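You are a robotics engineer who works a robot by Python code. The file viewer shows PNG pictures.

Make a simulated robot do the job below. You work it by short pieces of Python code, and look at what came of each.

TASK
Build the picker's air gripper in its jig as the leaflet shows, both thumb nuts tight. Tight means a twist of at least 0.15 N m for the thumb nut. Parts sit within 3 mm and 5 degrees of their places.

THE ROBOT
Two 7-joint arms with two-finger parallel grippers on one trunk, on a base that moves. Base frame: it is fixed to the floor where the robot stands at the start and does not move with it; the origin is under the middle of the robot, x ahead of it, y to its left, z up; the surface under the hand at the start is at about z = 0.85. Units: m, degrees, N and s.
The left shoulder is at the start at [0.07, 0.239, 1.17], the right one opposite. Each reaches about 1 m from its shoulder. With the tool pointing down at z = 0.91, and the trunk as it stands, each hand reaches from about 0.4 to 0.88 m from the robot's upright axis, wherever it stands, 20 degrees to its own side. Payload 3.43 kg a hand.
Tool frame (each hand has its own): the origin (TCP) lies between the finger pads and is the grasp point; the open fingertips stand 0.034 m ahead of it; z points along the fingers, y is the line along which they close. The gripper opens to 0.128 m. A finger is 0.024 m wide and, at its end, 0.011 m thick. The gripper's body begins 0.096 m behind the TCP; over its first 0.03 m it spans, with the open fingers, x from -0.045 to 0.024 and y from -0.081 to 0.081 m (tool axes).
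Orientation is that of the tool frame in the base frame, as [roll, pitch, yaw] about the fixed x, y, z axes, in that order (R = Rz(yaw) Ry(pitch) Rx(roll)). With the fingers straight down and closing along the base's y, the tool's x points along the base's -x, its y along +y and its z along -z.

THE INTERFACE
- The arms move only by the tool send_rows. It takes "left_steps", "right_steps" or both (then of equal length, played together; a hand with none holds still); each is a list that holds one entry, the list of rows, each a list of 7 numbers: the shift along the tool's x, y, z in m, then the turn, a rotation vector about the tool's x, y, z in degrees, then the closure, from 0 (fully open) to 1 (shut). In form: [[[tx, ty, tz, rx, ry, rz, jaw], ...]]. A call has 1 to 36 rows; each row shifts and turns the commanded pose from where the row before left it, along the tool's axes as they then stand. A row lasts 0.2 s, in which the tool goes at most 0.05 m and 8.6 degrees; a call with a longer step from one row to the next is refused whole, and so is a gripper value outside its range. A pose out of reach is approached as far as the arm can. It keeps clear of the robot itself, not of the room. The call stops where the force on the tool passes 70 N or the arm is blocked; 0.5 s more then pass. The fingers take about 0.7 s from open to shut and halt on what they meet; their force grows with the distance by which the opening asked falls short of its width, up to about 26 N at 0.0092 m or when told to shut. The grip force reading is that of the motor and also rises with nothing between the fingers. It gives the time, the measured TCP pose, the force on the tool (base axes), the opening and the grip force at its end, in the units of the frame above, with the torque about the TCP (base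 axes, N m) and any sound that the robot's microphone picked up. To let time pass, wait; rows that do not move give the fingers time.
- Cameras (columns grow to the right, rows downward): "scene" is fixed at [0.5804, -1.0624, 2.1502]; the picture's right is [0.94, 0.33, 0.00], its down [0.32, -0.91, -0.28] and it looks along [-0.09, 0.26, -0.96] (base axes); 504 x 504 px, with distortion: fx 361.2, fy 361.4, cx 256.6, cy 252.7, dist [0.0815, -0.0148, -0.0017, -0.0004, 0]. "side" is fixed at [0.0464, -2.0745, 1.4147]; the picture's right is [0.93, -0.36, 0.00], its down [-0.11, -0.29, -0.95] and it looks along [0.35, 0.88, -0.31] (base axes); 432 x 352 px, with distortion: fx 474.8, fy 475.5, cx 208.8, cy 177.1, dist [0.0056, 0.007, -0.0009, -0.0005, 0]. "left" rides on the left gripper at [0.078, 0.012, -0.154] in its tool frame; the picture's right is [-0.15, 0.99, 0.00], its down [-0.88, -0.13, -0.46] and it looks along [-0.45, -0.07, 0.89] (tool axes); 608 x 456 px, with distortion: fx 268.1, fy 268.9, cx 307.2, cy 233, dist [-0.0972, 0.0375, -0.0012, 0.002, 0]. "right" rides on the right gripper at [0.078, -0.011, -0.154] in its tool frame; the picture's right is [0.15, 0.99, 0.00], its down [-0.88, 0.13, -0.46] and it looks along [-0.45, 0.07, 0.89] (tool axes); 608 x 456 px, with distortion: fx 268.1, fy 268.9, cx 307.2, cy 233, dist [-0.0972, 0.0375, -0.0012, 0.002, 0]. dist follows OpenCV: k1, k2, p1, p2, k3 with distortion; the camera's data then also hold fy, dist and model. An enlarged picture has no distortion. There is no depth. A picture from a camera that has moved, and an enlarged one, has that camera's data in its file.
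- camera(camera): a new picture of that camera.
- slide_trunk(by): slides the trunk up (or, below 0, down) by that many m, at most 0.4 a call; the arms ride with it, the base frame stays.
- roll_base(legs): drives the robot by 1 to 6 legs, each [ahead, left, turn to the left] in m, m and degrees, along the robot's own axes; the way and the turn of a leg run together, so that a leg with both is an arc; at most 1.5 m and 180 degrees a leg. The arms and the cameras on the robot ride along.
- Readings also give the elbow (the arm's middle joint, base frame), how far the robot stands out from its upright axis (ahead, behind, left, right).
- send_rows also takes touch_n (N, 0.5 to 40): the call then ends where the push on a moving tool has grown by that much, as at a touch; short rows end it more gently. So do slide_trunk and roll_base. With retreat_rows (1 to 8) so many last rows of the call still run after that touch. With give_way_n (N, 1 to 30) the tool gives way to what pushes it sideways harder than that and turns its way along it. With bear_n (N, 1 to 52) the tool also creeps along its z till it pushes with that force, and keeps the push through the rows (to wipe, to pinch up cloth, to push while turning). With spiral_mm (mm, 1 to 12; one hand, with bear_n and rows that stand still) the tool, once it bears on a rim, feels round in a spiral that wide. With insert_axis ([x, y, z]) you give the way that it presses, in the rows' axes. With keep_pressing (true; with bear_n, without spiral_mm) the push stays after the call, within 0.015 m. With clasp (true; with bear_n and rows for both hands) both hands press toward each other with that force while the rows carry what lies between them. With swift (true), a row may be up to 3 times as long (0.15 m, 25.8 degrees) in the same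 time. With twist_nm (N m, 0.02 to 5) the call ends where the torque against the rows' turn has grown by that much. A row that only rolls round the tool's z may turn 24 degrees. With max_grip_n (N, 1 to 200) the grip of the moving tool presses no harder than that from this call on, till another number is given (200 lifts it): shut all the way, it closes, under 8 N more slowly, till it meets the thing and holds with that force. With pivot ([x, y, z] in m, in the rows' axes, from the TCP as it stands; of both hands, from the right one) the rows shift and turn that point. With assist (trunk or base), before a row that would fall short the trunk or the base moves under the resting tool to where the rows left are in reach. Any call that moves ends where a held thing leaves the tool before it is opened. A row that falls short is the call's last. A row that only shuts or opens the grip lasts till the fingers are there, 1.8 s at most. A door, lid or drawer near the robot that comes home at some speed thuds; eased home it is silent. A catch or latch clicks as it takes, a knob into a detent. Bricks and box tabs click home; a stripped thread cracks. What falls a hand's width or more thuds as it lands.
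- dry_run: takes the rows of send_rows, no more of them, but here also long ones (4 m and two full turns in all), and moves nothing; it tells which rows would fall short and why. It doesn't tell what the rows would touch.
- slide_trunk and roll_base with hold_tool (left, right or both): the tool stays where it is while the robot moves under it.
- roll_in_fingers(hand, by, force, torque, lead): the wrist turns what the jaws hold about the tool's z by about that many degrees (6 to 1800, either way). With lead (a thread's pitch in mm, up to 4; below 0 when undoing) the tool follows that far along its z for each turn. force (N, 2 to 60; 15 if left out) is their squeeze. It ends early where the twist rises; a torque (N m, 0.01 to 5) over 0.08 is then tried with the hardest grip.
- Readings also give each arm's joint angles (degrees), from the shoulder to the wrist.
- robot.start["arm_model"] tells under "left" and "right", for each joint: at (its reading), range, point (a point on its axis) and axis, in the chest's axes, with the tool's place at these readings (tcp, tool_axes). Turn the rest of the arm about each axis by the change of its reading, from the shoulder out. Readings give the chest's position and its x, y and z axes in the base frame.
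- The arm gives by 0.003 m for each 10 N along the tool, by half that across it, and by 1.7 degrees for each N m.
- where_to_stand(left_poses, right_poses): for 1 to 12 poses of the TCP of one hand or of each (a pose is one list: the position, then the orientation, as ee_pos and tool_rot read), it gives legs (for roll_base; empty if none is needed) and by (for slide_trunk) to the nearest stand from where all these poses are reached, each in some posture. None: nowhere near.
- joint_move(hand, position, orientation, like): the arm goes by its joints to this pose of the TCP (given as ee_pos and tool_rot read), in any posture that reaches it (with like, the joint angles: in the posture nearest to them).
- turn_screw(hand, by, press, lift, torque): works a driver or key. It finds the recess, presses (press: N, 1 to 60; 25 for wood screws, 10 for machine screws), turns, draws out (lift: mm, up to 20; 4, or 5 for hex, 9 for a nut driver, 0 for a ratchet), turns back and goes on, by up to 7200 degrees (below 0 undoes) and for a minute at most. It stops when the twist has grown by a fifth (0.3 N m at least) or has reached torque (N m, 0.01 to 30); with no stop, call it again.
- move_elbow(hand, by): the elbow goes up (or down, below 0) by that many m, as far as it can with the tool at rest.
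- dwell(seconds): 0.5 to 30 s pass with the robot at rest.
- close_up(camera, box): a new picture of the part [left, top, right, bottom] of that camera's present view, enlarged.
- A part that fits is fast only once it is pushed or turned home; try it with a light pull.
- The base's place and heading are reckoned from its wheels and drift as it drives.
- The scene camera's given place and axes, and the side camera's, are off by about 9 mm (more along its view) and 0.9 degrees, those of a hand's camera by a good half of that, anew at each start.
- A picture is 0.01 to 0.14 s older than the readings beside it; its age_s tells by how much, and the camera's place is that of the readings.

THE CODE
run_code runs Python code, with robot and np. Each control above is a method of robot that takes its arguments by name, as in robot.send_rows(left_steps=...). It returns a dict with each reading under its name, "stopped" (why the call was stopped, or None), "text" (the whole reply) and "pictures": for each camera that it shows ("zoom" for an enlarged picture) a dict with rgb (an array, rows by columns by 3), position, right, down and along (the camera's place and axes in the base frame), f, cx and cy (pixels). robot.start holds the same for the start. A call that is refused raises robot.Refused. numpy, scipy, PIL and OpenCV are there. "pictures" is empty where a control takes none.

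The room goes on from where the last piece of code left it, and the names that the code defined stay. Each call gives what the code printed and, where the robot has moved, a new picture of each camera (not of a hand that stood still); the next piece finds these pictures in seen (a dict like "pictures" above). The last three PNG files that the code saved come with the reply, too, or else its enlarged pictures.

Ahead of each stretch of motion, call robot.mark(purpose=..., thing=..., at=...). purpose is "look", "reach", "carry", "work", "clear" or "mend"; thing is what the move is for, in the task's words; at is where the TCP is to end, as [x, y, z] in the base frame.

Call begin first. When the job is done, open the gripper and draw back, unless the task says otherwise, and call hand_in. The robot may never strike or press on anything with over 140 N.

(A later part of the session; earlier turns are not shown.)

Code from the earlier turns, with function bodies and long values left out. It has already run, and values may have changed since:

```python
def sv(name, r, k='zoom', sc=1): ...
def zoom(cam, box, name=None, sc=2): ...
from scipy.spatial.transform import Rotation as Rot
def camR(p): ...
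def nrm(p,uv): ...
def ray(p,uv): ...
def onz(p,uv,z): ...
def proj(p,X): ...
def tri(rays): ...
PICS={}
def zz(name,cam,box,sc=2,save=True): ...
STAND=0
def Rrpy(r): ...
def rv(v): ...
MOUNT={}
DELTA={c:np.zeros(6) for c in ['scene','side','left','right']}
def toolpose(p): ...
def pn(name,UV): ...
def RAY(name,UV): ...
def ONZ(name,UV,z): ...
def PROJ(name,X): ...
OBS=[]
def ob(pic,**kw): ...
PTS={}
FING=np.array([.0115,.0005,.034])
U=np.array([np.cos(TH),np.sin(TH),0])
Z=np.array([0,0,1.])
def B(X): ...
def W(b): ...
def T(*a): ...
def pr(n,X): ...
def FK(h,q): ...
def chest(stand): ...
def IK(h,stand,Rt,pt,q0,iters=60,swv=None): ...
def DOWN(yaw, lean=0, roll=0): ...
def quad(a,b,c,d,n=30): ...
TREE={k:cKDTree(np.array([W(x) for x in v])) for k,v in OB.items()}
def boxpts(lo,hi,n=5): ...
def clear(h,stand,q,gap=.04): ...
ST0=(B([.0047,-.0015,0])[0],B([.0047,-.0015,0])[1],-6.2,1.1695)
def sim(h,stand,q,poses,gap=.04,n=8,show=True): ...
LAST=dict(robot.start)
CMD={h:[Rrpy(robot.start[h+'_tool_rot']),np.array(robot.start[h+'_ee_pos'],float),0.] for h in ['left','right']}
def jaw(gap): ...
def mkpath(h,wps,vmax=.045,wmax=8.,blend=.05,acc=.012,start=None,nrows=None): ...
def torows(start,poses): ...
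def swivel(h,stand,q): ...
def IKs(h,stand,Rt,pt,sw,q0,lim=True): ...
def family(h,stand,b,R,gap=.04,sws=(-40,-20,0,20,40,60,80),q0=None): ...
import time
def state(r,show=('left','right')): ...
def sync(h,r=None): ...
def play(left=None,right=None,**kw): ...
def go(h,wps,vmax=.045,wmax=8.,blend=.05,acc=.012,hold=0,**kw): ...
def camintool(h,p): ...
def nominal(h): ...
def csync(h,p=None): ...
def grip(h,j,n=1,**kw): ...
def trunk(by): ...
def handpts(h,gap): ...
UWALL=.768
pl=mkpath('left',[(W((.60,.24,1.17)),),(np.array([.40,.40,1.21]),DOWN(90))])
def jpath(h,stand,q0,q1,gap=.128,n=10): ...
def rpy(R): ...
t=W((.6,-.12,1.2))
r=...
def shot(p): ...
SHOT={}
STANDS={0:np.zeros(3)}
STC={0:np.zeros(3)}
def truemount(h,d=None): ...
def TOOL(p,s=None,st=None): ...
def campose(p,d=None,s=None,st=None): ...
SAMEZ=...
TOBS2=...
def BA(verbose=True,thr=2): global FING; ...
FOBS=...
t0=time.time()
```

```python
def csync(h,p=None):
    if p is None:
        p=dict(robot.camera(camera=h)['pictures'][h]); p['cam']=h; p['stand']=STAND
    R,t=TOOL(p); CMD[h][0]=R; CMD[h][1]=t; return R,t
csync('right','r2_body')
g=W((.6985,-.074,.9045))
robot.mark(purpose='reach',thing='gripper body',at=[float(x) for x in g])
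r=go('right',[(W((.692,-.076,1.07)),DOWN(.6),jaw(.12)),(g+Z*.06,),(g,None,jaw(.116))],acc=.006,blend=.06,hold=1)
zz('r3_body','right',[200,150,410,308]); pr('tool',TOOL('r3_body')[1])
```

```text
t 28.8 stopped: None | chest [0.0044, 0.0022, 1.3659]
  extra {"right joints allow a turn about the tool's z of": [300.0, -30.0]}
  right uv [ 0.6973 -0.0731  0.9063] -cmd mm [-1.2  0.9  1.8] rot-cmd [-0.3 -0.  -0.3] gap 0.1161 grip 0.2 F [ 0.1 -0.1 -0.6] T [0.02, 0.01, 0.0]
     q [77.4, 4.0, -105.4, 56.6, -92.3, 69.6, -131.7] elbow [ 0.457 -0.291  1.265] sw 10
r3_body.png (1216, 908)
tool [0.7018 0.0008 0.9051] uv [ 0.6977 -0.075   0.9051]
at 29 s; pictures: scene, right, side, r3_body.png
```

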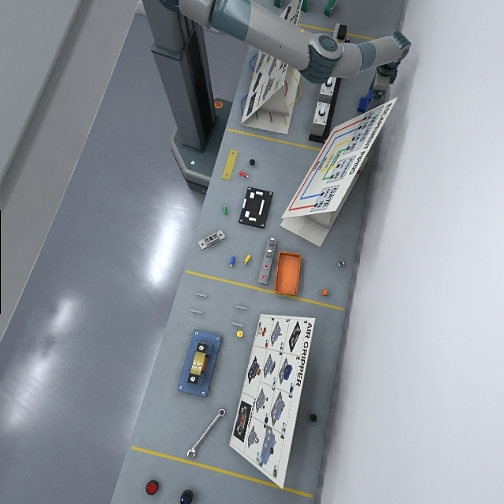

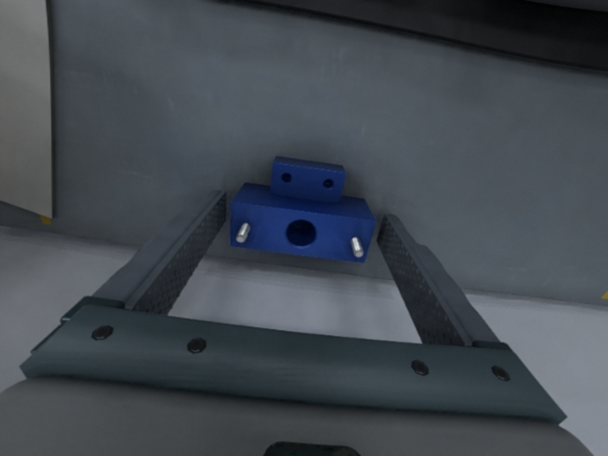

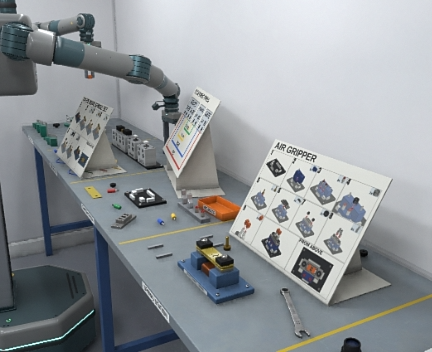

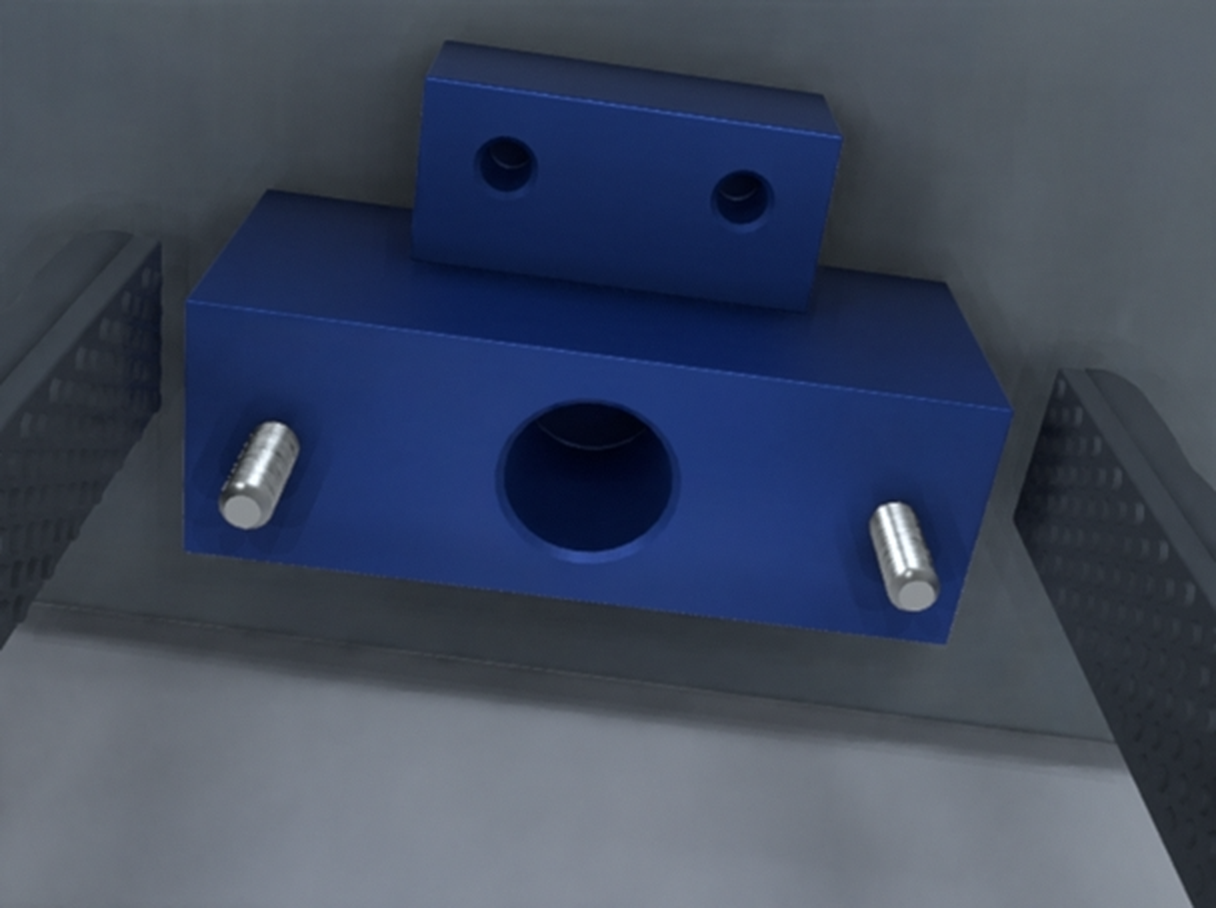

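```python
ob('r3_body',stR=(242,511),stL=(916,595),bore=(588,481),hR=(506,165),hL=(743,201),bTFL=(1013,410),bTBL=(946,644),bTFR=(186,300),bTBR=(184,550),bPL=(842,136),bPR=(426,77),bBFL=(946,282),bBFR=(268,189),bPBL=(824,95),bPBR=(445,40))
FOBS+=[('r3_body',1,-1,.1161,(160,240)),('r3_body',-1,-1,.1161,(161,408)),('r3_body',1,1,.1161,(1060,369)),('r3_body',-1,1,.1161,(1013,521))]
BA()
r=grip('right',1.,max_grip_n=25)
zz('r4_body','right',[200,150,410,308])
def pose_family(h,stand,b,R,gap=.035,sws=(10,),q0=None):
    out=[]
    for sw in sws:
        q,e=IKs(h,stand,R,W(b),sw,np.array([80,30,-100,90,-90,75,-120.]) if q0 is None else q0); c,el=clear(h,stand,q,gap); out.append((sw,q.round(0),round(e,3),list(c.items())[:2]))
    return out
for ST in [(-.06,-.97,48,1.366),(-.04,-1.0,40,1.366),(-.03,-1.02,50,1.366)]:
    print(ST)
    for n,b,R in [('jig',(.358,-.604,.93),DOWN(0)),('fit',(.448,-.86,.90),DOWN(0)),('spring',(.71,-.747,.888),DOWN(0)),('piston',(.414,-1.074,.9),DOWN(0)),('cover',(.228,-.768,.89),DOWN(-45)),('nut1',(.30,-.426,.892),DOWN(0)),('nut2',(.703,-1.272,.892),DOWN(-90,3)),('pad1',(.672,-.864,.887),DOWN(0))]:
        print('  ',n,*pose_family('right',ST,b,R)[0])
```

```text
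scene [ 8.   5.8 13.7] [-0.95  0.55 -0.54] sd [3.1 3.2 3.1] [0.13 0.13 0.09]
side [10.3 -0.4  3.6] [0.68 0.29 0.3 ] sd [3.  2.1 4.9] [0.06 0.08 0.15]
left [ 7.4  2.2 -5.6] [ 0.01 -0.31  0.01] sd [0.5 0.6 0.6] [0.15 0.14 0.08]
right [ 1.7 -4.5  1.9] [-0.28  0.13 -0.07] sd [0.5 0.5 0.5] [0.14 0.12 0.07]
fing [0.0117 0.0009 0.034 ] rms 0.47 it 3 stands {}
  big l3_full bTFL [-2.  -1.6]
  big l_val stL [0.9 2.3]
  big s4 qB [ 0.1 -2.2]
fing res [ 0.2  0.4 -0.5  0.8  0.1 -0.   0.4  0.8  0.2  1.   0.2 -1.  -0.7  0.2 -0.2  0.2  0.8 -0.1 -0.4 -0.2 -0.8 -0.6  0.7 -0.2  0.2 -0.4  0.3 -0.   0.4
  0.3 -0.4 -0.3 -0.2 -0.7 -0.2 -0.3  0.7 -0.1  0.6  0.4  0.3 -0.   0.4 -0. ]
t 30.7 stopped: None | chest [0.0045, 0.0024, 1.3659]
  extra {"right joints allow a turn about the tool's z of": [300.0, -30.0]}
  right uv [ 0.6974 -0.0733  0.9059] -cmd mm [-1.1  0.7  1.4] rot-cmd [-0.3 -0.  -0.3] gap 0.0978 grip 26.2 F [ 1.  -0.  -0.1] T [-0.1, -0.07, 0.04]
     q [77.3, 3.8, -105.4, 56.2, -92.2, 69.7, -131.9] elbow [ 0.458 -0.288  1.262] sw 10
r4_body.png (1216, 908)
(-0.06, -0.97, 48, 1.366)
   jig 10 [  80.   22. -108.   99. -103.   70.  -52.] 0.0 [('hand-ESC', 0.092), ('fore-ESC', 0.117)]
   fit 10 [  63.   59.  -98.  123. -119.   72.  -63.] 0.0 [('fore-AG', 0.088), ('upper-AG', 0.092)]
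   spring 10 [  71.   43.  -95.   63.  -95.   68. -110.] 0.0 [('wrist-wall', 0.002), ('hand-wall', 0.013)]
   piston 10 [ -39.   69.   -0.  138. -132.   78.  -87.] 0.0 [('hand-AG', 0.045), ('wrist-AG', 0.137)]
   cover 10 [  73.   23. -119.  129. -125.   74.   28.] 0.0 [('upper-AG', 0.13), ('fore-AG', 0.132)]
   nut1 10 [  76.   -5. -108.   55.  -92.   68.  -69.] 0.0 [('hand-CH', 0.091), ('wrist-CH', 0.118)]
   nut2 10 [ 126.  110. -147.   87. -103.   64.  -56.] 0.011 [('fore-AG', 0.01), ('hand-wall', 0.013)]
   pad1 10 [  63.   60.  -89.   86. -102.   67. -103.] 0.0 [('fore-AG', 0.022), ('wrist-wall', 0.039)]
(-0.04, -1.0, 40, 1.366)
   jig 10 [  80.    7. -108.   87.  -99.   70.  -57.] 0.0 [('hand-ESC', 0.092), ('fore-ESC', 0.133)]
   fit 10 [  72.   44. -107.  117. -116.   71.  -60.] 0.0 [('fore-AG', 0.087), ('upper-AG', 0.094)]
   spring 10 [  74.   27.  -99.   53.  -92.   68. -113.] 0.0 [('wrist-wall', 0.002), ('hand-wall', 0.013)]
   piston 10 [  25.   72.  -66.  138. -131.   78.  -74.] 0.0 [('hand-AG', 0.045), ('upper-AG', 0.121)]
   cover 10 [  76.   10. -119.  120. -119.   71.   23.] 0.0 [('upper-AG', 0.136), ('fore-AG', 0.138)]
   nut1 10 [  73.  -23. -110.   33.  -87.   68.  -81.] 0.01 [('hand-CH', 0.101), ('wrist-CH', 0.133)]
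   nut2 10 [ -13.   77.  -10.   89. -105.   66.  -48.] 0.0 [('hand-wall', 0.007), ('fore-AG', 0.008)]
   pad1 10 [  71.   45.  -97.   81. -100.   67. -102.] 0.0 [('fore-AG', 0.022), ('wrist-wall', 0.039)]
(-0.03, -1.02, 50, 1.366)
   jig 10 [  80.   17. -108.   93. -101.   70.  -51.] 0.0 [('hand-ESC', 0.092), ('fore-ESC', 0.114)]
   fit 10 [  67.   53. -103.  123. -119.   72.  -54.] 0.0 [('fore-AG', 0.072), ('upper-AG', 0.084)]
   spring 10 [  71.   41.  -96.   65.  -95.   67. -105.] 0.0 [('wrist-wall', 0.002), ('hand-wall', 0.013)]
   piston 10 [ -18.   71.  -25.  142. -136.   81.  -73.] 0.0 [('hand-AG', 0.045), ('upper-AG', 0.106)]
   cover 10 [  75.   17. -118.  123. -121.   72.   30.] 0.0 [('upper-AG', 0.141), ('fore-AG', 0.143)]
   nut1 10 [  74.  -13. -109.   39.  -88.   69.  -75.] 0.0 [('hand-CH', 0.091), ('wrist-CH', 0.119)]
   nut2 10 [ 125.  112. -147.   95. -107.   66.  -47.] 0.003 [('hand-wall', 0.008), ('fore-AG', 0.01)]
   pad1 10 [  65.   58.  -91.   89. -104.   68.  -96.] 0.0 [('fore-AG', 0.025), ('wrist-wall', 0.039)]
at 31 s; pictures: scene, right, side, r4_body.png
```

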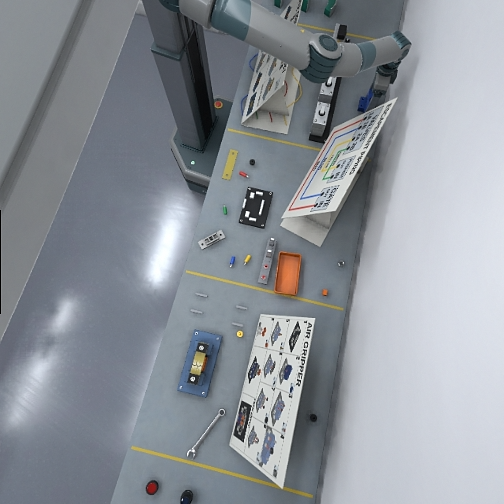

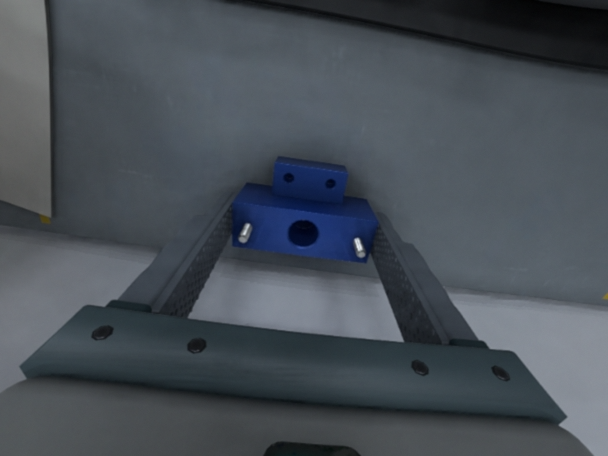

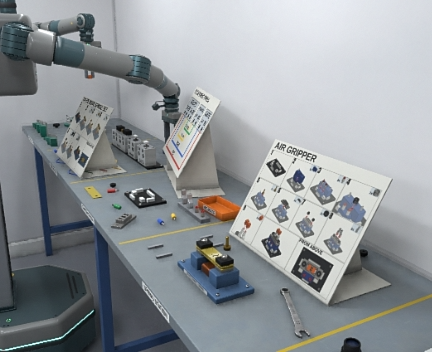

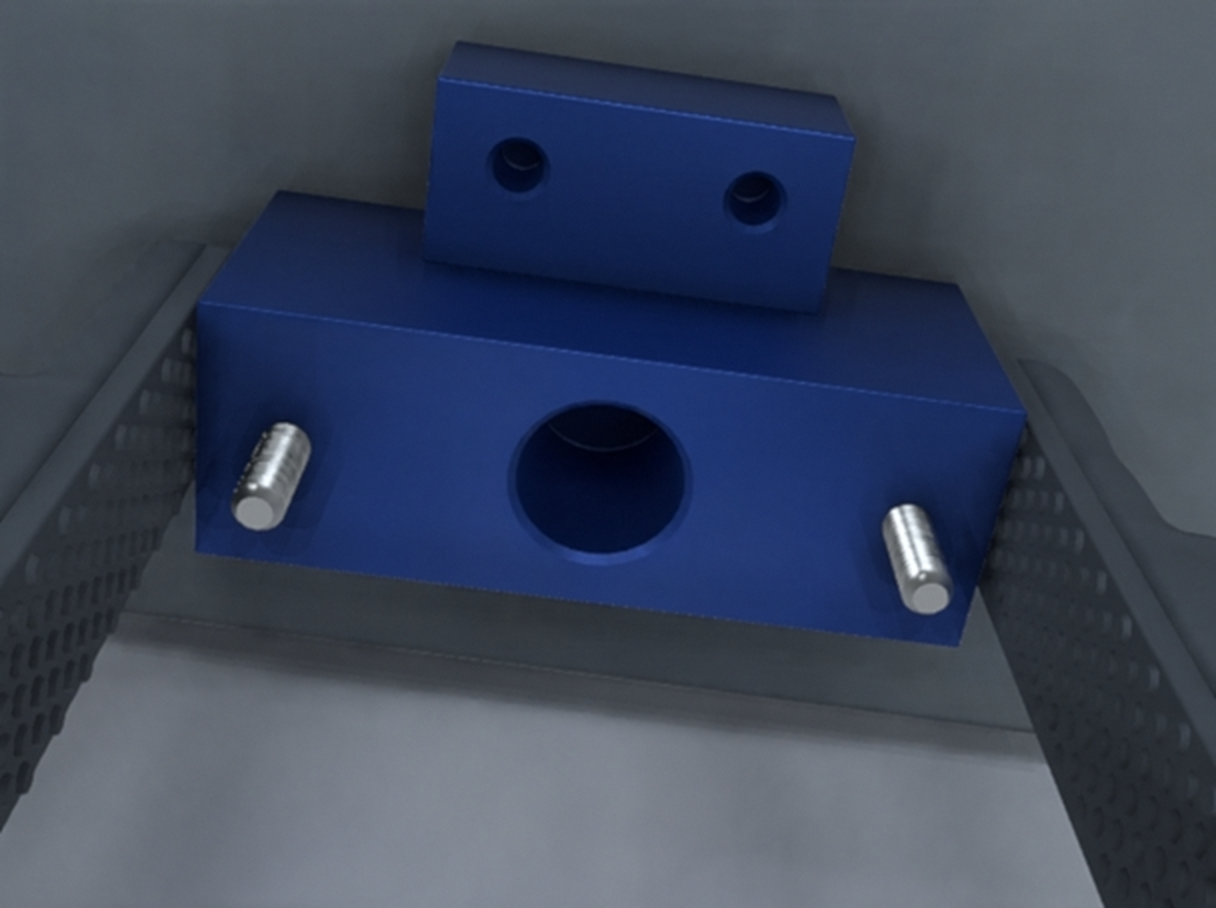

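```python
def clear(h,stand,q,gap=.04):
    Rc,pc=chest(stand); R,p,P,A=FK(h,q); P=P@Rc.T+pc; A=A@Rc.T; R=Rc@R; p=Rc@p+pc
    s=np.linspace(0,1,20)[:,None]
    parts={'upper':(P[1]*(1-s)+P[3]*s,np.full(20,.06)),'fore':(P[3]*(1-s)+P[5]*s,np.linspace(.055,.037,20)),
           'wrist':(np.array([P[5]+A[5]*k for k in(-.009,0,.009)]),np.full(3,.037)),'hand':(handpts(h,gap)@R.T+p,0)}
    out={}
    for n,(X,r) in parts.items():
        for k,t in TREE.items(): out[n+'-'+k]=(t.query(X)[0]-r).min()
        out[n+'-wall']=(UWALL-X@U-r).min()
    return dict(sorted(((k,round(float(v),3)) for k,v in out.items()),key=lambda kv:kv[1])[:3]),B(P[3])
J=(.358,-.604,.98)
seq=[('jig',(.358,-.604,.93),DOWN(0)),('fit',(.448,-.86,.90),DOWN(0)),('jig',J,DOWN(0)),('via',(.46,-.80,1.0),DOWN(0)),('via',(.68,-.80,.98),DOWN(0)),('spring',(.71,-.747,.888),DOWN(0)),('via',(.68,-.80,.98),DOWN(0)),('via',(.46,-.80,1.0),DOWN(0)),('jig',J,DOWN(0)),
 ('via',(.40,-1.05,.98),DOWN(0)),('piston',(.414,-1.074,.9),DOWN(0)),('jig',J,DOWN(0)),('cover',(.228,-.768,.89),DOWN(-45)),('jig',J,DOWN(0)),('nut1',(.30,-.426,.892),DOWN(0)),('jig',J,DOWN(0)),
 ('via',(.5,-.9,1.17),DOWN(-45)),('over',(.695,-1.272,1.17),DOWN(-90,0)),('down',(.695,-1.272,.95),DOWN(-90,0)),('nut2',(.703,-1.272,.892),DOWN(-90,2)),('over',(.695,-1.272,1.17),DOWN(-90,0)),('via',(.5,-.9,1.17),DOWN(-45)),('jig',J,DOWN(0))]
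for ST in [(-.06,-.95,42,1.366)]:
    print(ST); q,e=IKs('right',ST,DOWN(0),W(J),10,np.array([80,30,-100,90,-90,75,-60.])); sim('right',ST,q,seq,gap=.035,n=6)
```

```text
(-0.06, -0.95, 42, 1.366)
jig        [  80.   17. -109.   97. -102.   70.  -54.] err 0.000 elbow [ 0.52 -0.88  1.29] {'hand-ESC': 0.092, 'fore-ESC': 0.126, 'upper-ESC': 0.164} path ('hand-ESC', 0.092)
fit        [  80.   51. -119.  121. -117.   63.  -60.] err 0.000 elbow [ 0.57 -1.13  1.3 ] {'hand-AG': 0.098, 'fore-AG': 0.111, 'hand-ESC': 0.135} path ('hand-ESC', 0.061)
jig        [  85.   18. -107.  101.  -98.   73.  -53.] err 0.000 elbow [ 0.52 -0.88  1.32] {'hand-ESC': 0.096, 'fore-ESC': 0.14, 'upper-ESC': 0.181} path ('hand-ESC', 0.062)
via        [  89.   48. -112.  121. -102.   71.  -63.] err 0.000 elbow [ 0.58 -1.1   1.35] {'hand-ESC': 0.087, 'upper-wall': 0.131, 'fore-wall': 0.136} path ('hand-ESC', 0.055)
via        [  87.   48. -110.   83.  -89.   68. -103.] err 0.000 elbow [ 0.58 -1.1   1.34] {'wrist-wall': 0.042, 'hand-wall': 0.043, 'fore-wall': 0.051} path ('wrist-wall', 0.042)
spring     [  77.   35. -109.   60.  -85.   62. -113.] err 0.000 elbow [ 0.56 -1.01  1.28] {'wrist-wall': 0.013, 'hand-wall': 0.013, 'fore-wall': 0.021} path ('wrist-wall', 0.013)
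via        [  87.   48. -110.   83.  -89.   68. -103.] err 0.000 elbow [ 0.58 -1.1   1.34] {'wrist-wall': 0.042, 'hand-wall': 0.043, 'fore-wall': 0.051} path ('wrist-wall', 0.018)
via        [  90.   48. -113.  121. -102.   70.  -62.] err 0.000 elbow [ 0.58 -1.09  1.36] {'hand-ESC': 0.087, 'upper-wall': 0.131, 'fore-wall': 0.136} path ('hand-ESC', 0.05)
jig        [  85.   18. -108.  101.  -98.   72.  -53.] err 0.000 elbow [ 0.52 -0.88  1.33] {'hand-ESC': 0.096, 'fore-ESC': 0.141, 'upper-ESC': 0.182} path ('hand-ESC', 0.055)
via        [  89.   84. -128.  144. -123.   70.  -70.] err 0.025 elbow [ 0.48 -1.35  1.35] {'hand-AG': 0.076, 'wrist-AG': 0.185, 'fore-AG': 0.191} path ('hand-AG', 0.076)
piston     [  81.   81. -133.  137. -134.   58.  -69.] err 0.011 elbow [ 0.49 -1.34  1.33] {'hand-AG': 0.045, 'wrist-AG': 0.148, 'fore-AG': 0.155} path ('hand-AG', 0.045)
jig        [  87.   17. -109.  101.  -97.   70.  -53.] err 0.000 elbow [ 0.52 -0.88  1.33] {'hand-ESC': 0.096, 'fore-ESC': 0.143, 'upper-ESC': 0.185} path ('hand-AG', 0.059)
cover      [  70.   21. -115.  128. -125.   78.   22.] err 0.000 elbow [ 0.52 -0.92  1.21] {'upper-AG': 0.104, 'fore-AG': 0.109, 'upper-ESC': 0.184} path ('upper-AG', 0.104)
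jig        [  88.   17. -111.  101.  -96.   69.  -53.] err 0.000 elbow [ 0.52 -0.87  1.34] {'hand-ESC': 0.096, 'fore-ESC': 0.145, 'upper-wall': 0.186} path ('hand-ESC', 0.096)
nut1       [  75.  -11. -109.   53.  -92.   68.  -71.] err 0.000 elbow [ 0.37 -0.73  1.25] {'hand-CH': 0.091, 'wrist-CH': 0.127, 'fore-CH': 0.132} path ('hand-CH', 0.091)
jig        [  88.   17. -111.  101.  -96.   69.  -53.] err 0.000 elbow [ 0.52 -0.87  1.34] {'hand-ESC': 0.096, 'fore-ESC': 0.145, 'upper-wall': 0.186} path ('hand-ESC', 0.096)
via        [ 112.   66. -110.  129.  -83.   85.  -32.] err 0.000 elbow [ 0.54 -1.23  1.43] {'hand-AG': 0.137, 'upper-wall': 0.164, 'fore-wall': 0.169} path ('hand-ESC', 0.075)
over       [ 119.  101. -106.   92.  -95.  103.  -56.] err 0.000 elbow [ 0.4  -1.43  1.33] {'hand-wall': 0.01, 'wrist-wall': 0.031, 'fore-wall': 0.036} path ('hand-wall', 0.01)
down       [ 109.   96. -136.   86.  -90.   63.  -57.] err 0.000 elbow [ 0.43 -1.41  1.34] {'hand-wall': 0.01, 'hand-AG': 0.021, 'wrist-wall': 0.031} path ('hand-wall', 0.01)
nut2       [ 103.   88. -146.   81.  -83.   46.  -58.] err 0.000 elbow [ 0.46 -1.38  1.35] {'hand-wall': 0.005, 'fore-AG': 0.026, 'wrist-wall': 0.031} path ('hand-wall', 0.005)
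over       [ 121.  101. -108.   92.  -95.  103.  -57.] err 0.000 elbow [ 0.4  -1.43  1.33] {'hand-wall': 0.01, 'wrist-wall': 0.031, 'fore-wall': 0.036} path ('hand-wall', 0.006)
via        [ 115.   65. -114.  129.  -82.   83.  -32.] err 0.000 elbow [ 0.54 -1.23  1.44] {'hand-AG': 0.137, 'upper-wall': 0.165, 'fore-wall': 0.17} path ('hand-AG', 0.026)
jig        [  90.   16. -114.  101.  -95.   66.  -52.] err 0.000 elbow [ 0.52 -0.87  1.35] {'hand-ESC': 0.096, 'fore-ESC': 0.149, 'upper-wall': 0.188} path ('hand-ESC', 0.075)
at 31 s; pictures: none, as the robot has not moved
```

```python
STB=(-.095,-.95,42,1.366)
q,e=IKs('right',STB,DOWN(0),W(J),8,np.array([80,30,-100,90,-90,75,-60.])); sim('right',STB,q,[seq[i] for i in (1,2,3,4,5,6,7,8,9,10,11,12,13,14,15,16,17,18,19)],gap=.035,n=6)
ST1=(ST0[0],ST0[1],-6.1,1.366)
CARRY=np.array([.55,-.06,1.22])
qc=sim('right',ST1,np.array(LAST['right_joint angles']),[('up',(.695,-.074,1.0),DOWN(0)),('carry',tuple(B(CARRY)),DOWN(-30))],gap=.1)
def twist(a,b):
    th=np.radians(b[2]-a[2]); d=rv(-Z*np.radians(a[2]))[:2,:2]@(np.array(b[:2])-a[:2])
    Vm=np.array([[np.sin(th),np.cos(th)-1],[1-np.cos(th),np.sin(th)]])/th
    return np.r_[np.linalg.solve(Vm,d),np.degrees(th)]
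def along(a,leg,s):
    th=np.radians(leg[2])*s+1e-9; Vm=np.array([[np.sin(th),np.cos(th)-1],[1-np.cos(th),np.sin(th)]])/th
    return np.r_[np.array(a[:2])+rv(Z*np.radians(a[2]))[:2,:2]@Vm@(leg[:2]*s),a[2]+leg[2]*s]
way=[np.array([0.002,-0.001,-6.1]),np.array([-.215,-.50,18.]),np.array(STB[:3])]
legs=[twist(way[i],way[i+1]) for i in range(2)]; print(legs)
QL=np.array(LAST['left_joint angles'])
for i in range(2):
    for s in np.linspace(0,1,6):
        b=along(way[i],legs[i],s); st=(b[0],b[1],b[2],1.366)
        dl=np.hypot(max(0,.17-b[0]),max(0,b[1]+.46,-.66-b[1]))-.325
        Rc,pc=chest(st)
        print(b.round(3),'leg %.3f'%dl,'R',B(Rc@FK('right',qc)[1]+pc).round(2),list(clear('right',st,qc,.1)[0].items())[0],'L',B(Rc@FK('left',QL)[1]+pc).round(2),list(clear('left',st,QL,.02)[0].items())[0])
```

```text
fit        [  77.   54. -114.  117. -114.   64.  -68.] err 0.000 elbow [ 0.53 -1.15  1.29] {'hand-AG': 0.098, 'fore-AG': 0.123, 'hand-ESC': 0.135} path ('hand-ESC', 0.062)
jig        [  83.   20. -104.   97.  -99.   75.  -59.] err 0.000 elbow [ 0.5  -0.9   1.31] {'hand-ESC': 0.096, 'fore-ESC': 0.153, 'upper-AG': 0.193} path ('hand-ESC', 0.062)
via        [  86.   50. -107.  116. -101.   73.  -70.] err 0.000 elbow [ 0.54 -1.11  1.34] {'hand-ESC': 0.087, 'wrist-ESC': 0.139, 'fore-ESC': 0.147} path ('hand-ESC', 0.055)
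via        [  84.   47. -105.   74.  -88.   70. -110.] err 0.000 elbow [ 0.54 -1.09  1.33] {'wrist-wall': 0.043, 'hand-wall': 0.043, 'fore-wall': 0.051} path ('wrist-wall', 0.043)
spring     [  75.   32. -103.   48.  -85.   65. -122.] err 0.000 elbow [ 0.52 -0.99  1.26] {'wrist-wall': 0.013, 'hand-wall': 0.013, 'fore-wall': 0.021} path ('wrist-wall', 0.013)
via        [  84.   47. -105.   74.  -88.   70. -110.] err 0.000 elbow [ 0.54 -1.09  1.33] {'wrist-wall': 0.043, 'hand-wall': 0.043, 'fore-wall': 0.051} path ('wrist-wall', 0.018)
via        [  87.   50. -108.  116. -101.   72.  -70.] err 0.000 elbow [ 0.54 -1.11  1.34] {'hand-ESC': 0.087, 'wrist-ESC': 0.139, 'fore-ESC': 0.147} path ('hand-ESC', 0.05)
jig        [  84.   20. -105.   97.  -98.   74.  -59.] err 0.000 elbow [ 0.5  -0.9   1.31] {'hand-ESC': 0.096, 'fore-ESC': 0.154, 'upper-AG': 0.197} path ('hand-ESC', 0.055)
via        [  85.   86. -120.  141. -118.   70.  -77.] err 0.000 elbow [ 0.44 -1.36  1.35] {'hand-AG': 0.097, 'wrist-AG': 0.2, 'fore-AG': 0.208} path ('hand-ESC', 0.087)
piston     [  77.   83. -126.  132. -128.   58.  -77.] err 0.000 elbow [ 0.45 -1.35  1.33] {'hand-AG': 0.045, 'wrist-AG': 0.147, 'fore-AG': 0.155} path ('hand-AG', 0.045)
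jig        [  84.   20. -106.   97.  -98.   73.  -59.] err 0.000 elbow [ 0.5  -0.89  1.32] {'hand-ESC': 0.096, 'fore-ESC': 0.155, 'wrist-ESC': 0.2} path ('hand-AG', 0.059)
cover      [  69.   26. -111.  126. -124.   78.   14.] err 0.000 elbow [ 0.49 -0.96  1.21] {'upper-AG': 0.107, 'fore-AG': 0.112, 'hand-ESC': 0.203} path ('upper-AG', 0.107)
jig        [  86.   20. -108.   97.  -97.   71.  -59.] err 0.000 elbow [ 0.5  -0.89  1.33] {'hand-ESC': 0.096, 'fore-ESC': 0.156, 'wrist-ESC': 0.2} path ('hand-ESC', 0.096)
nut1       [  74.   -9. -106.   50.  -93.   70.  -76.] err 0.000 elbow [ 0.34 -0.74  1.25] {'hand-CH': 0.091, 'wrist-CH': 0.127, 'fore-CH': 0.132} path ('hand-CH', 0.091)
jig        [  86.   20. -108.   97.  -97.   71.  -59.] err 0.000 elbow [ 0.5  -0.89  1.33] {'hand-ESC': 0.096, 'fore-ESC': 0.157, 'wrist-ESC': 0.2} path ('hand-ESC', 0.096)
via        [ 107.   67. -105.  123.  -84.   87.  -38.] err 0.000 elbow [ 0.51 -1.24  1.42] {'hand-AG': 0.137, 'hand-ESC': 0.18, 'upper-wall': 0.198} path ('hand-ESC', 0.075)
over       [ 112.   97. -103.   84.  -93.   99.  -60.] err 0.000 elbow [ 0.39 -1.41  1.35] {'hand-wall': 0.01, 'wrist-wall': 0.032, 'fore-wall': 0.036} path ('hand-wall', 0.01)
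down       [  97.   90. -128.   78.  -83.   60.  -62.] err 0.000 elbow [ 0.42 -1.38  1.35] {'hand-wall': 0.01, 'hand-AG': 0.021, 'wrist-wall': 0.032} path ('hand-wall', 0.01)
nut2       [  89.   84. -134.   73.  -75.   47.  -65.] err 0.000 elbow [ 0.45 -1.35  1.34] {'hand-wall': 0.005, 'fore-AG': 0.024, 'wrist-wall': 0.032} path ('hand-wall', 0.005)
up         [  84.    7. -103.   64.  -89.   75. -128.] err 0.000 elbow [ 0.47 -0.31  1.32] {'hand-wall': 0.028, 'wrist-wall': 0.029, 'fore-wall': 0.036} path ('hand-wall', 0.027)
carry      [105.  25. -96. 106. -77.  87. -76.] err 0.000 elbow [ 0.42 -0.43  1.47] {'hand-CH': 0.149, 'hand-wall': 0.175, 'wrist-wall': 0.182} path ('hand-wall', 0.046)
[array([-0.2695, -0.4773, 24.1   ]), array([-0.122, -0.453, 24.   ])]
[ 0.002 -0.001 -6.1  ] leg 0.164 R [ 0.54 -0.12  1.22] ('hand-CH', 0.147) L [0.43 0.36 1.21] ('hand-CH', 0.199)
[-0.058 -0.093 -1.28 ] leg 0.107 R [ 0.49 -0.16  1.22] ('hand-CH', 0.108) L [0.34 0.3  1.21] ('hand-CH', 0.142)
[-0.11  -0.189  3.54 ] leg 0.064 R [ 0.44 -0.21  1.22] ('hand-CH', 0.08) L [0.26 0.23 1.21] ('hand-CH', 0.126)
[-0.154 -0.29   8.36 ] leg 0.041 R [ 0.39 -0.27  1.22] ('hand-CH', 0.076) L [0.18 0.16 1.21] ('hand-CH', 0.177)
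[-0.189 -0.394 13.18 ] leg 0.040 R [ 0.36 -0.33  1.22] ('hand-CH', 0.071) L [0.1  0.09 1.21] ('hand-CH', 0.241)
[-0.215 -0.5   18.   ] leg 0.060 R [ 0.32 -0.39  1.22] ('hand-CH', 0.096) L [0.03 0.   1.21] ('hand-CH', 0.299)
[-0.215 -0.5   18.   ] leg 0.060 R [ 0.32 -0.39  1.22] ('hand-CH', 0.096) L [0.03 0.   1.21] ('hand-CH', 0.299)
[-0.206 -0.593 22.8  ] leg 0.051 R [ 0.32 -0.44  1.22] ('hand-CH', 0.133) L [ 0.   -0.07  1.21] ('hand-CH', 0.329)
[-0.19  -0.686 27.6  ] leg 0.036 R [ 0.32 -0.49  1.22] ('hand-CH', 0.174) L [-0.03 -0.15  1.21] ('hand-CH', 0.353)
[-0.166 -0.776 32.4  ] leg 0.030 R [ 0.33 -0.53  1.22] ('hand-CH', 0.218) L [-0.05 -0.23  1.21] ('hand-CH', 0.371)
[-0.134 -0.865 37.2  ] leg 0.041 R [ 0.34 -0.58  1.22] ('hand-ESC', 0.216) L [-0.06 -0.31  1.21] ('hand-CH', 0.386)
[-0.095 -0.95  42.   ] leg 0.068 R [ 0.35 -0.63  1.22] ('hand-ESC', 0.196) L [-0.07 -0.39  1.21] ('hand-CH', 0.407)
at 31 s; pictures: none, as the robot has not moved
```

```python
robot.mark(purpose='carry',thing='gripper body',at=[float(x) for x in CARRY])
r=go('right',[(CMD['right'][1]+Z*.10-U*.004,),(CARRY,DOWN(-48))],acc=.008,blend=.08)
zz('r5_body','right',[200,150,410,308])
```

```text
t 33.9 stopped: None | chest [0.0052, 0.0013, 1.3638]
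  extra {"right joints allow a turn about the tool's z of": [260.0, -110.0]}
  right uv [ 0.5383 -0.1183  1.2206] -cmd mm [-2.   0.7  0.6] rot-cmd [-0.42  0.16 -0.1 ] gap 0.0978 grip 26.1 F [-0.3 -0.5 -4.1] T [0.0, -0.03, -0.01]
     q [107.1, 24.3, -97.7, 106.6, -75.3, 85.5, -57.5] elbow [ 0.415 -0.435  1.48 ] sw 12
r5_body.png (1216, 908)
at 34 s; pictures: scene, right, side, r5_body.png
```

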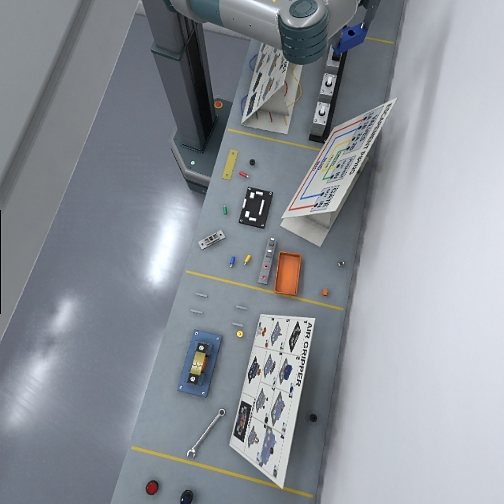

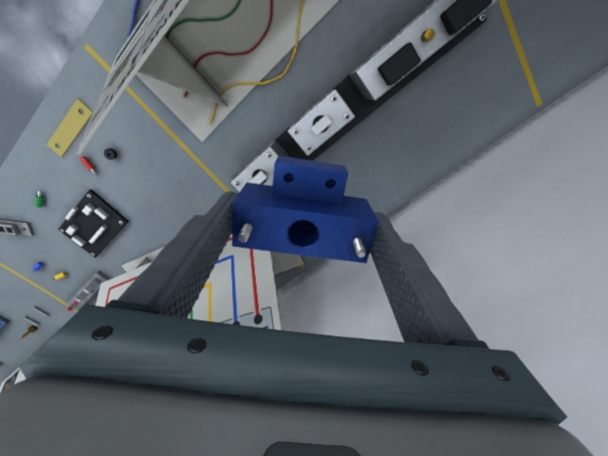

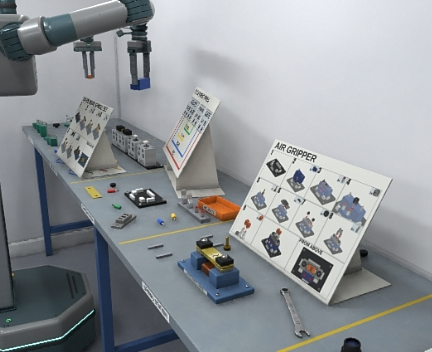

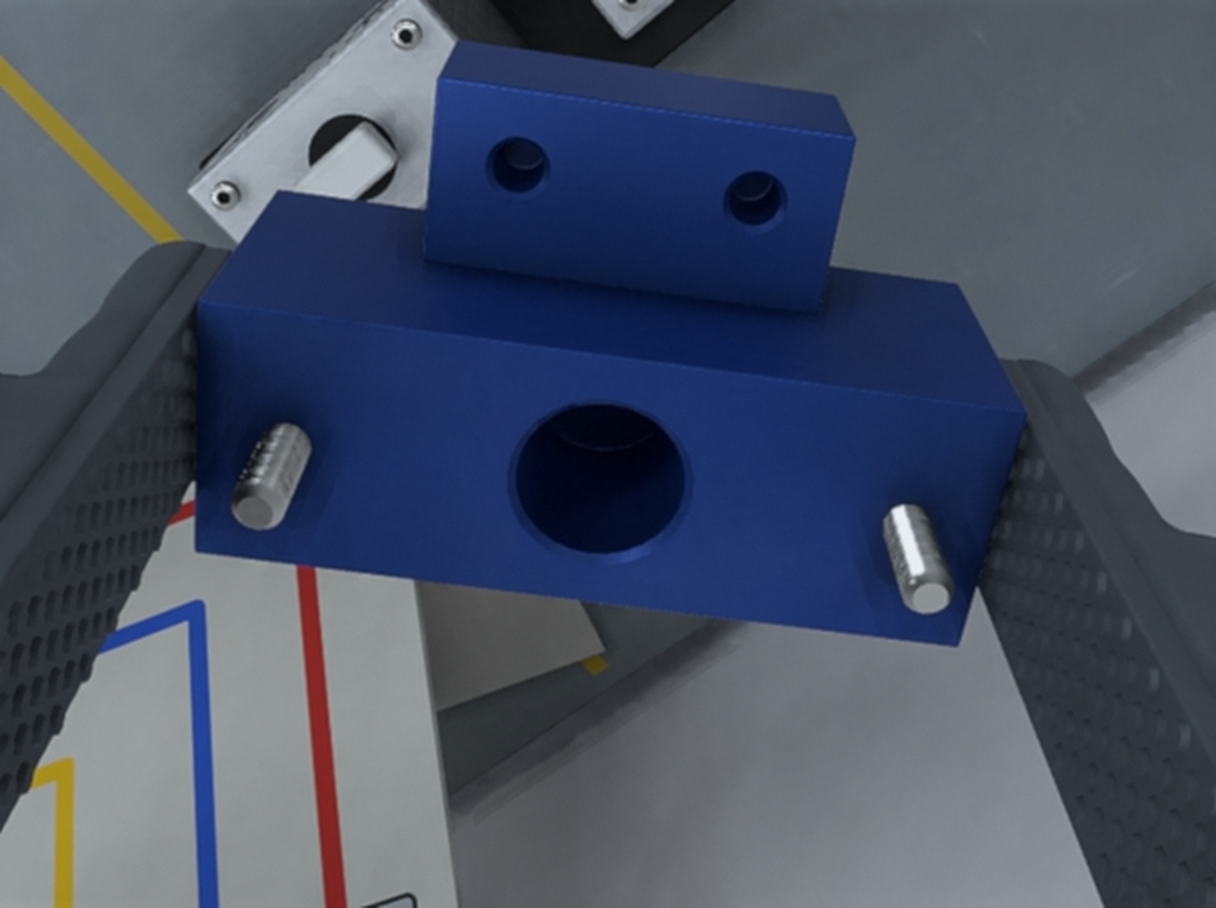

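```python
zz('d7_jig','side',[104,178,176,237],2.5); zz('d7_rack','side',[165,178,237,237],2.5); zz('s7_cov','scene',[192,178,276,262])
zz('s7_rack','scene',[228,218,312,302],save=False); zz('r5_jig','right',[0,130,170,258],save=False); zz('r5_val','right',[220,0,500,210],save=False); zz('d7_nut','side',[76,160,148,219],2.5,save=False); zz('s7_nut','scene',[215,130,299,214],save=False)
```

```text
d7_jig.png (1080, 872)
d7_rack.png (1080, 872)
s7_cov.png (1008, 1008)
at 34 s; pictures: d7_jig.png, d7_rack.png, s7_cov.png
```

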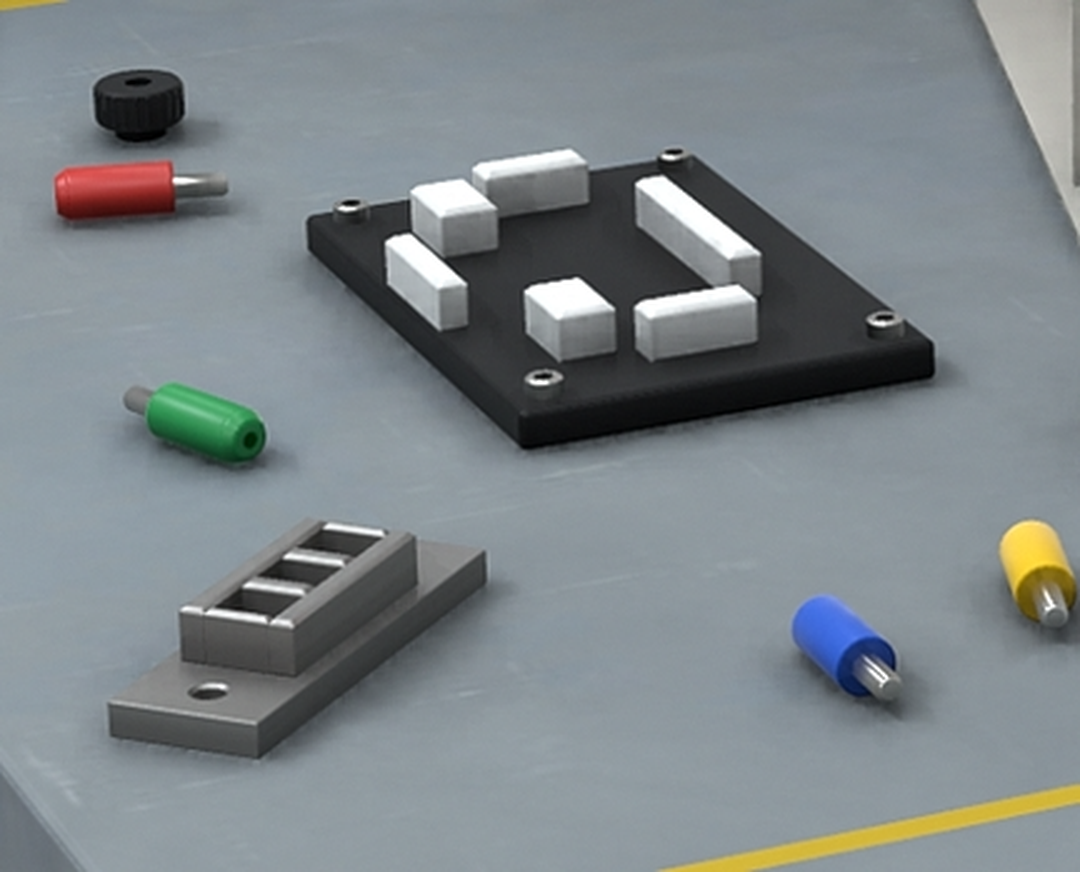

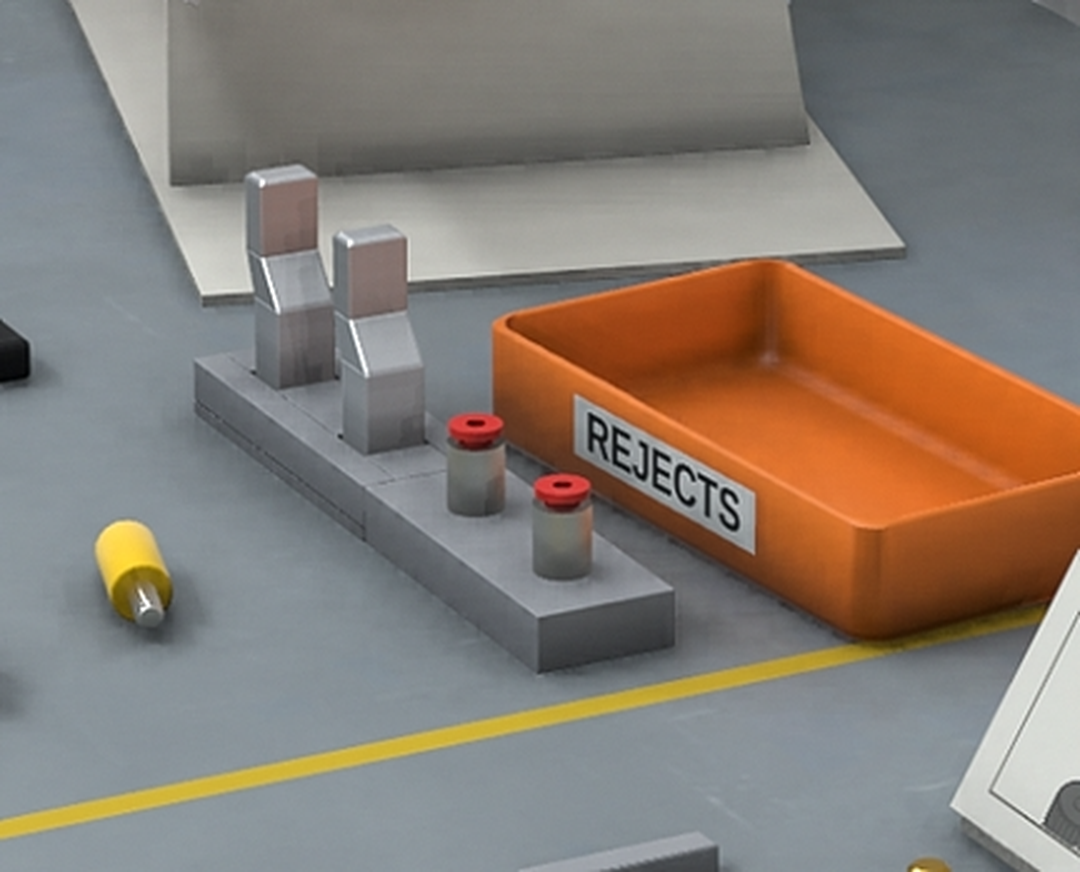

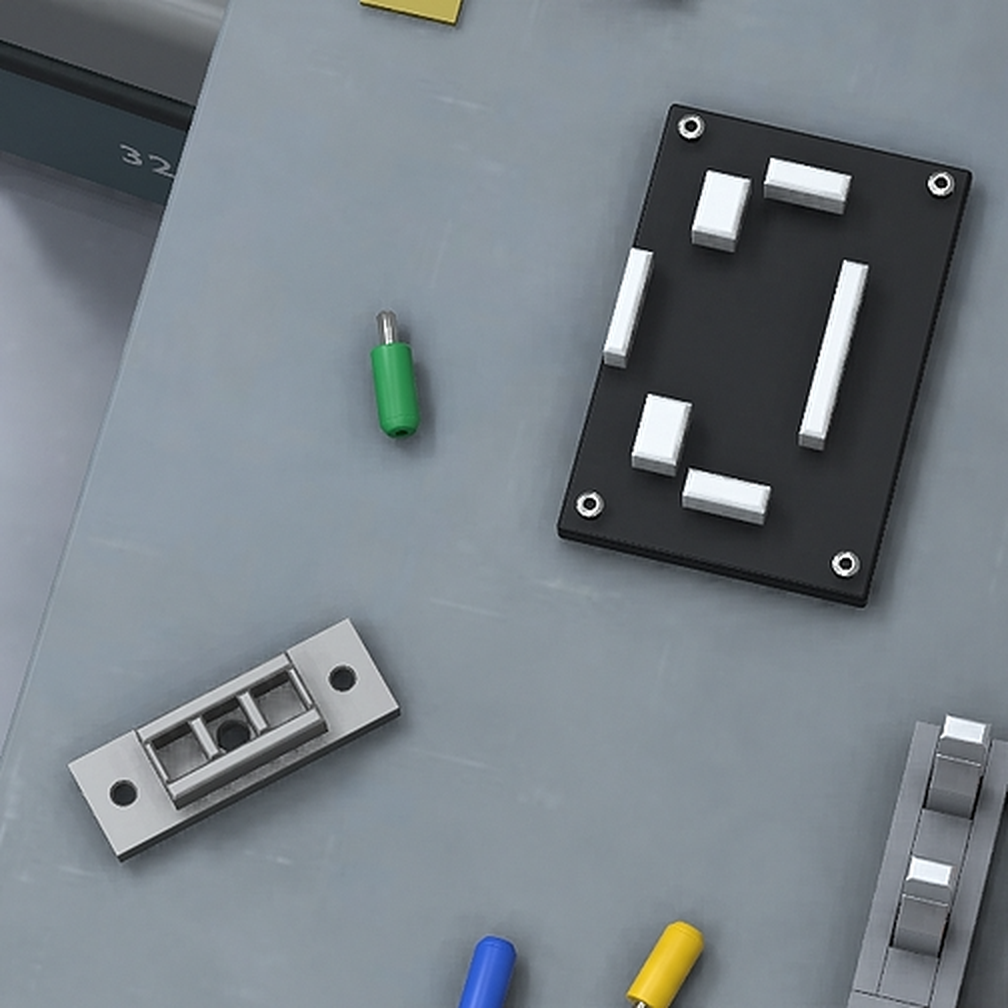

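```python
for n in ['s7_rack','r5_jig','r5_val']: sv(n+'.png',PICS[n],sc=PICS[n]['sc'])
```

```text
s7_rack.png (1008, 1008)
r5_jig.png (1216, 908)
r5_val.png (1216, 908)
at 34 s; pictures: s7_rack.png, r5_jig.png, r5_val.png
```

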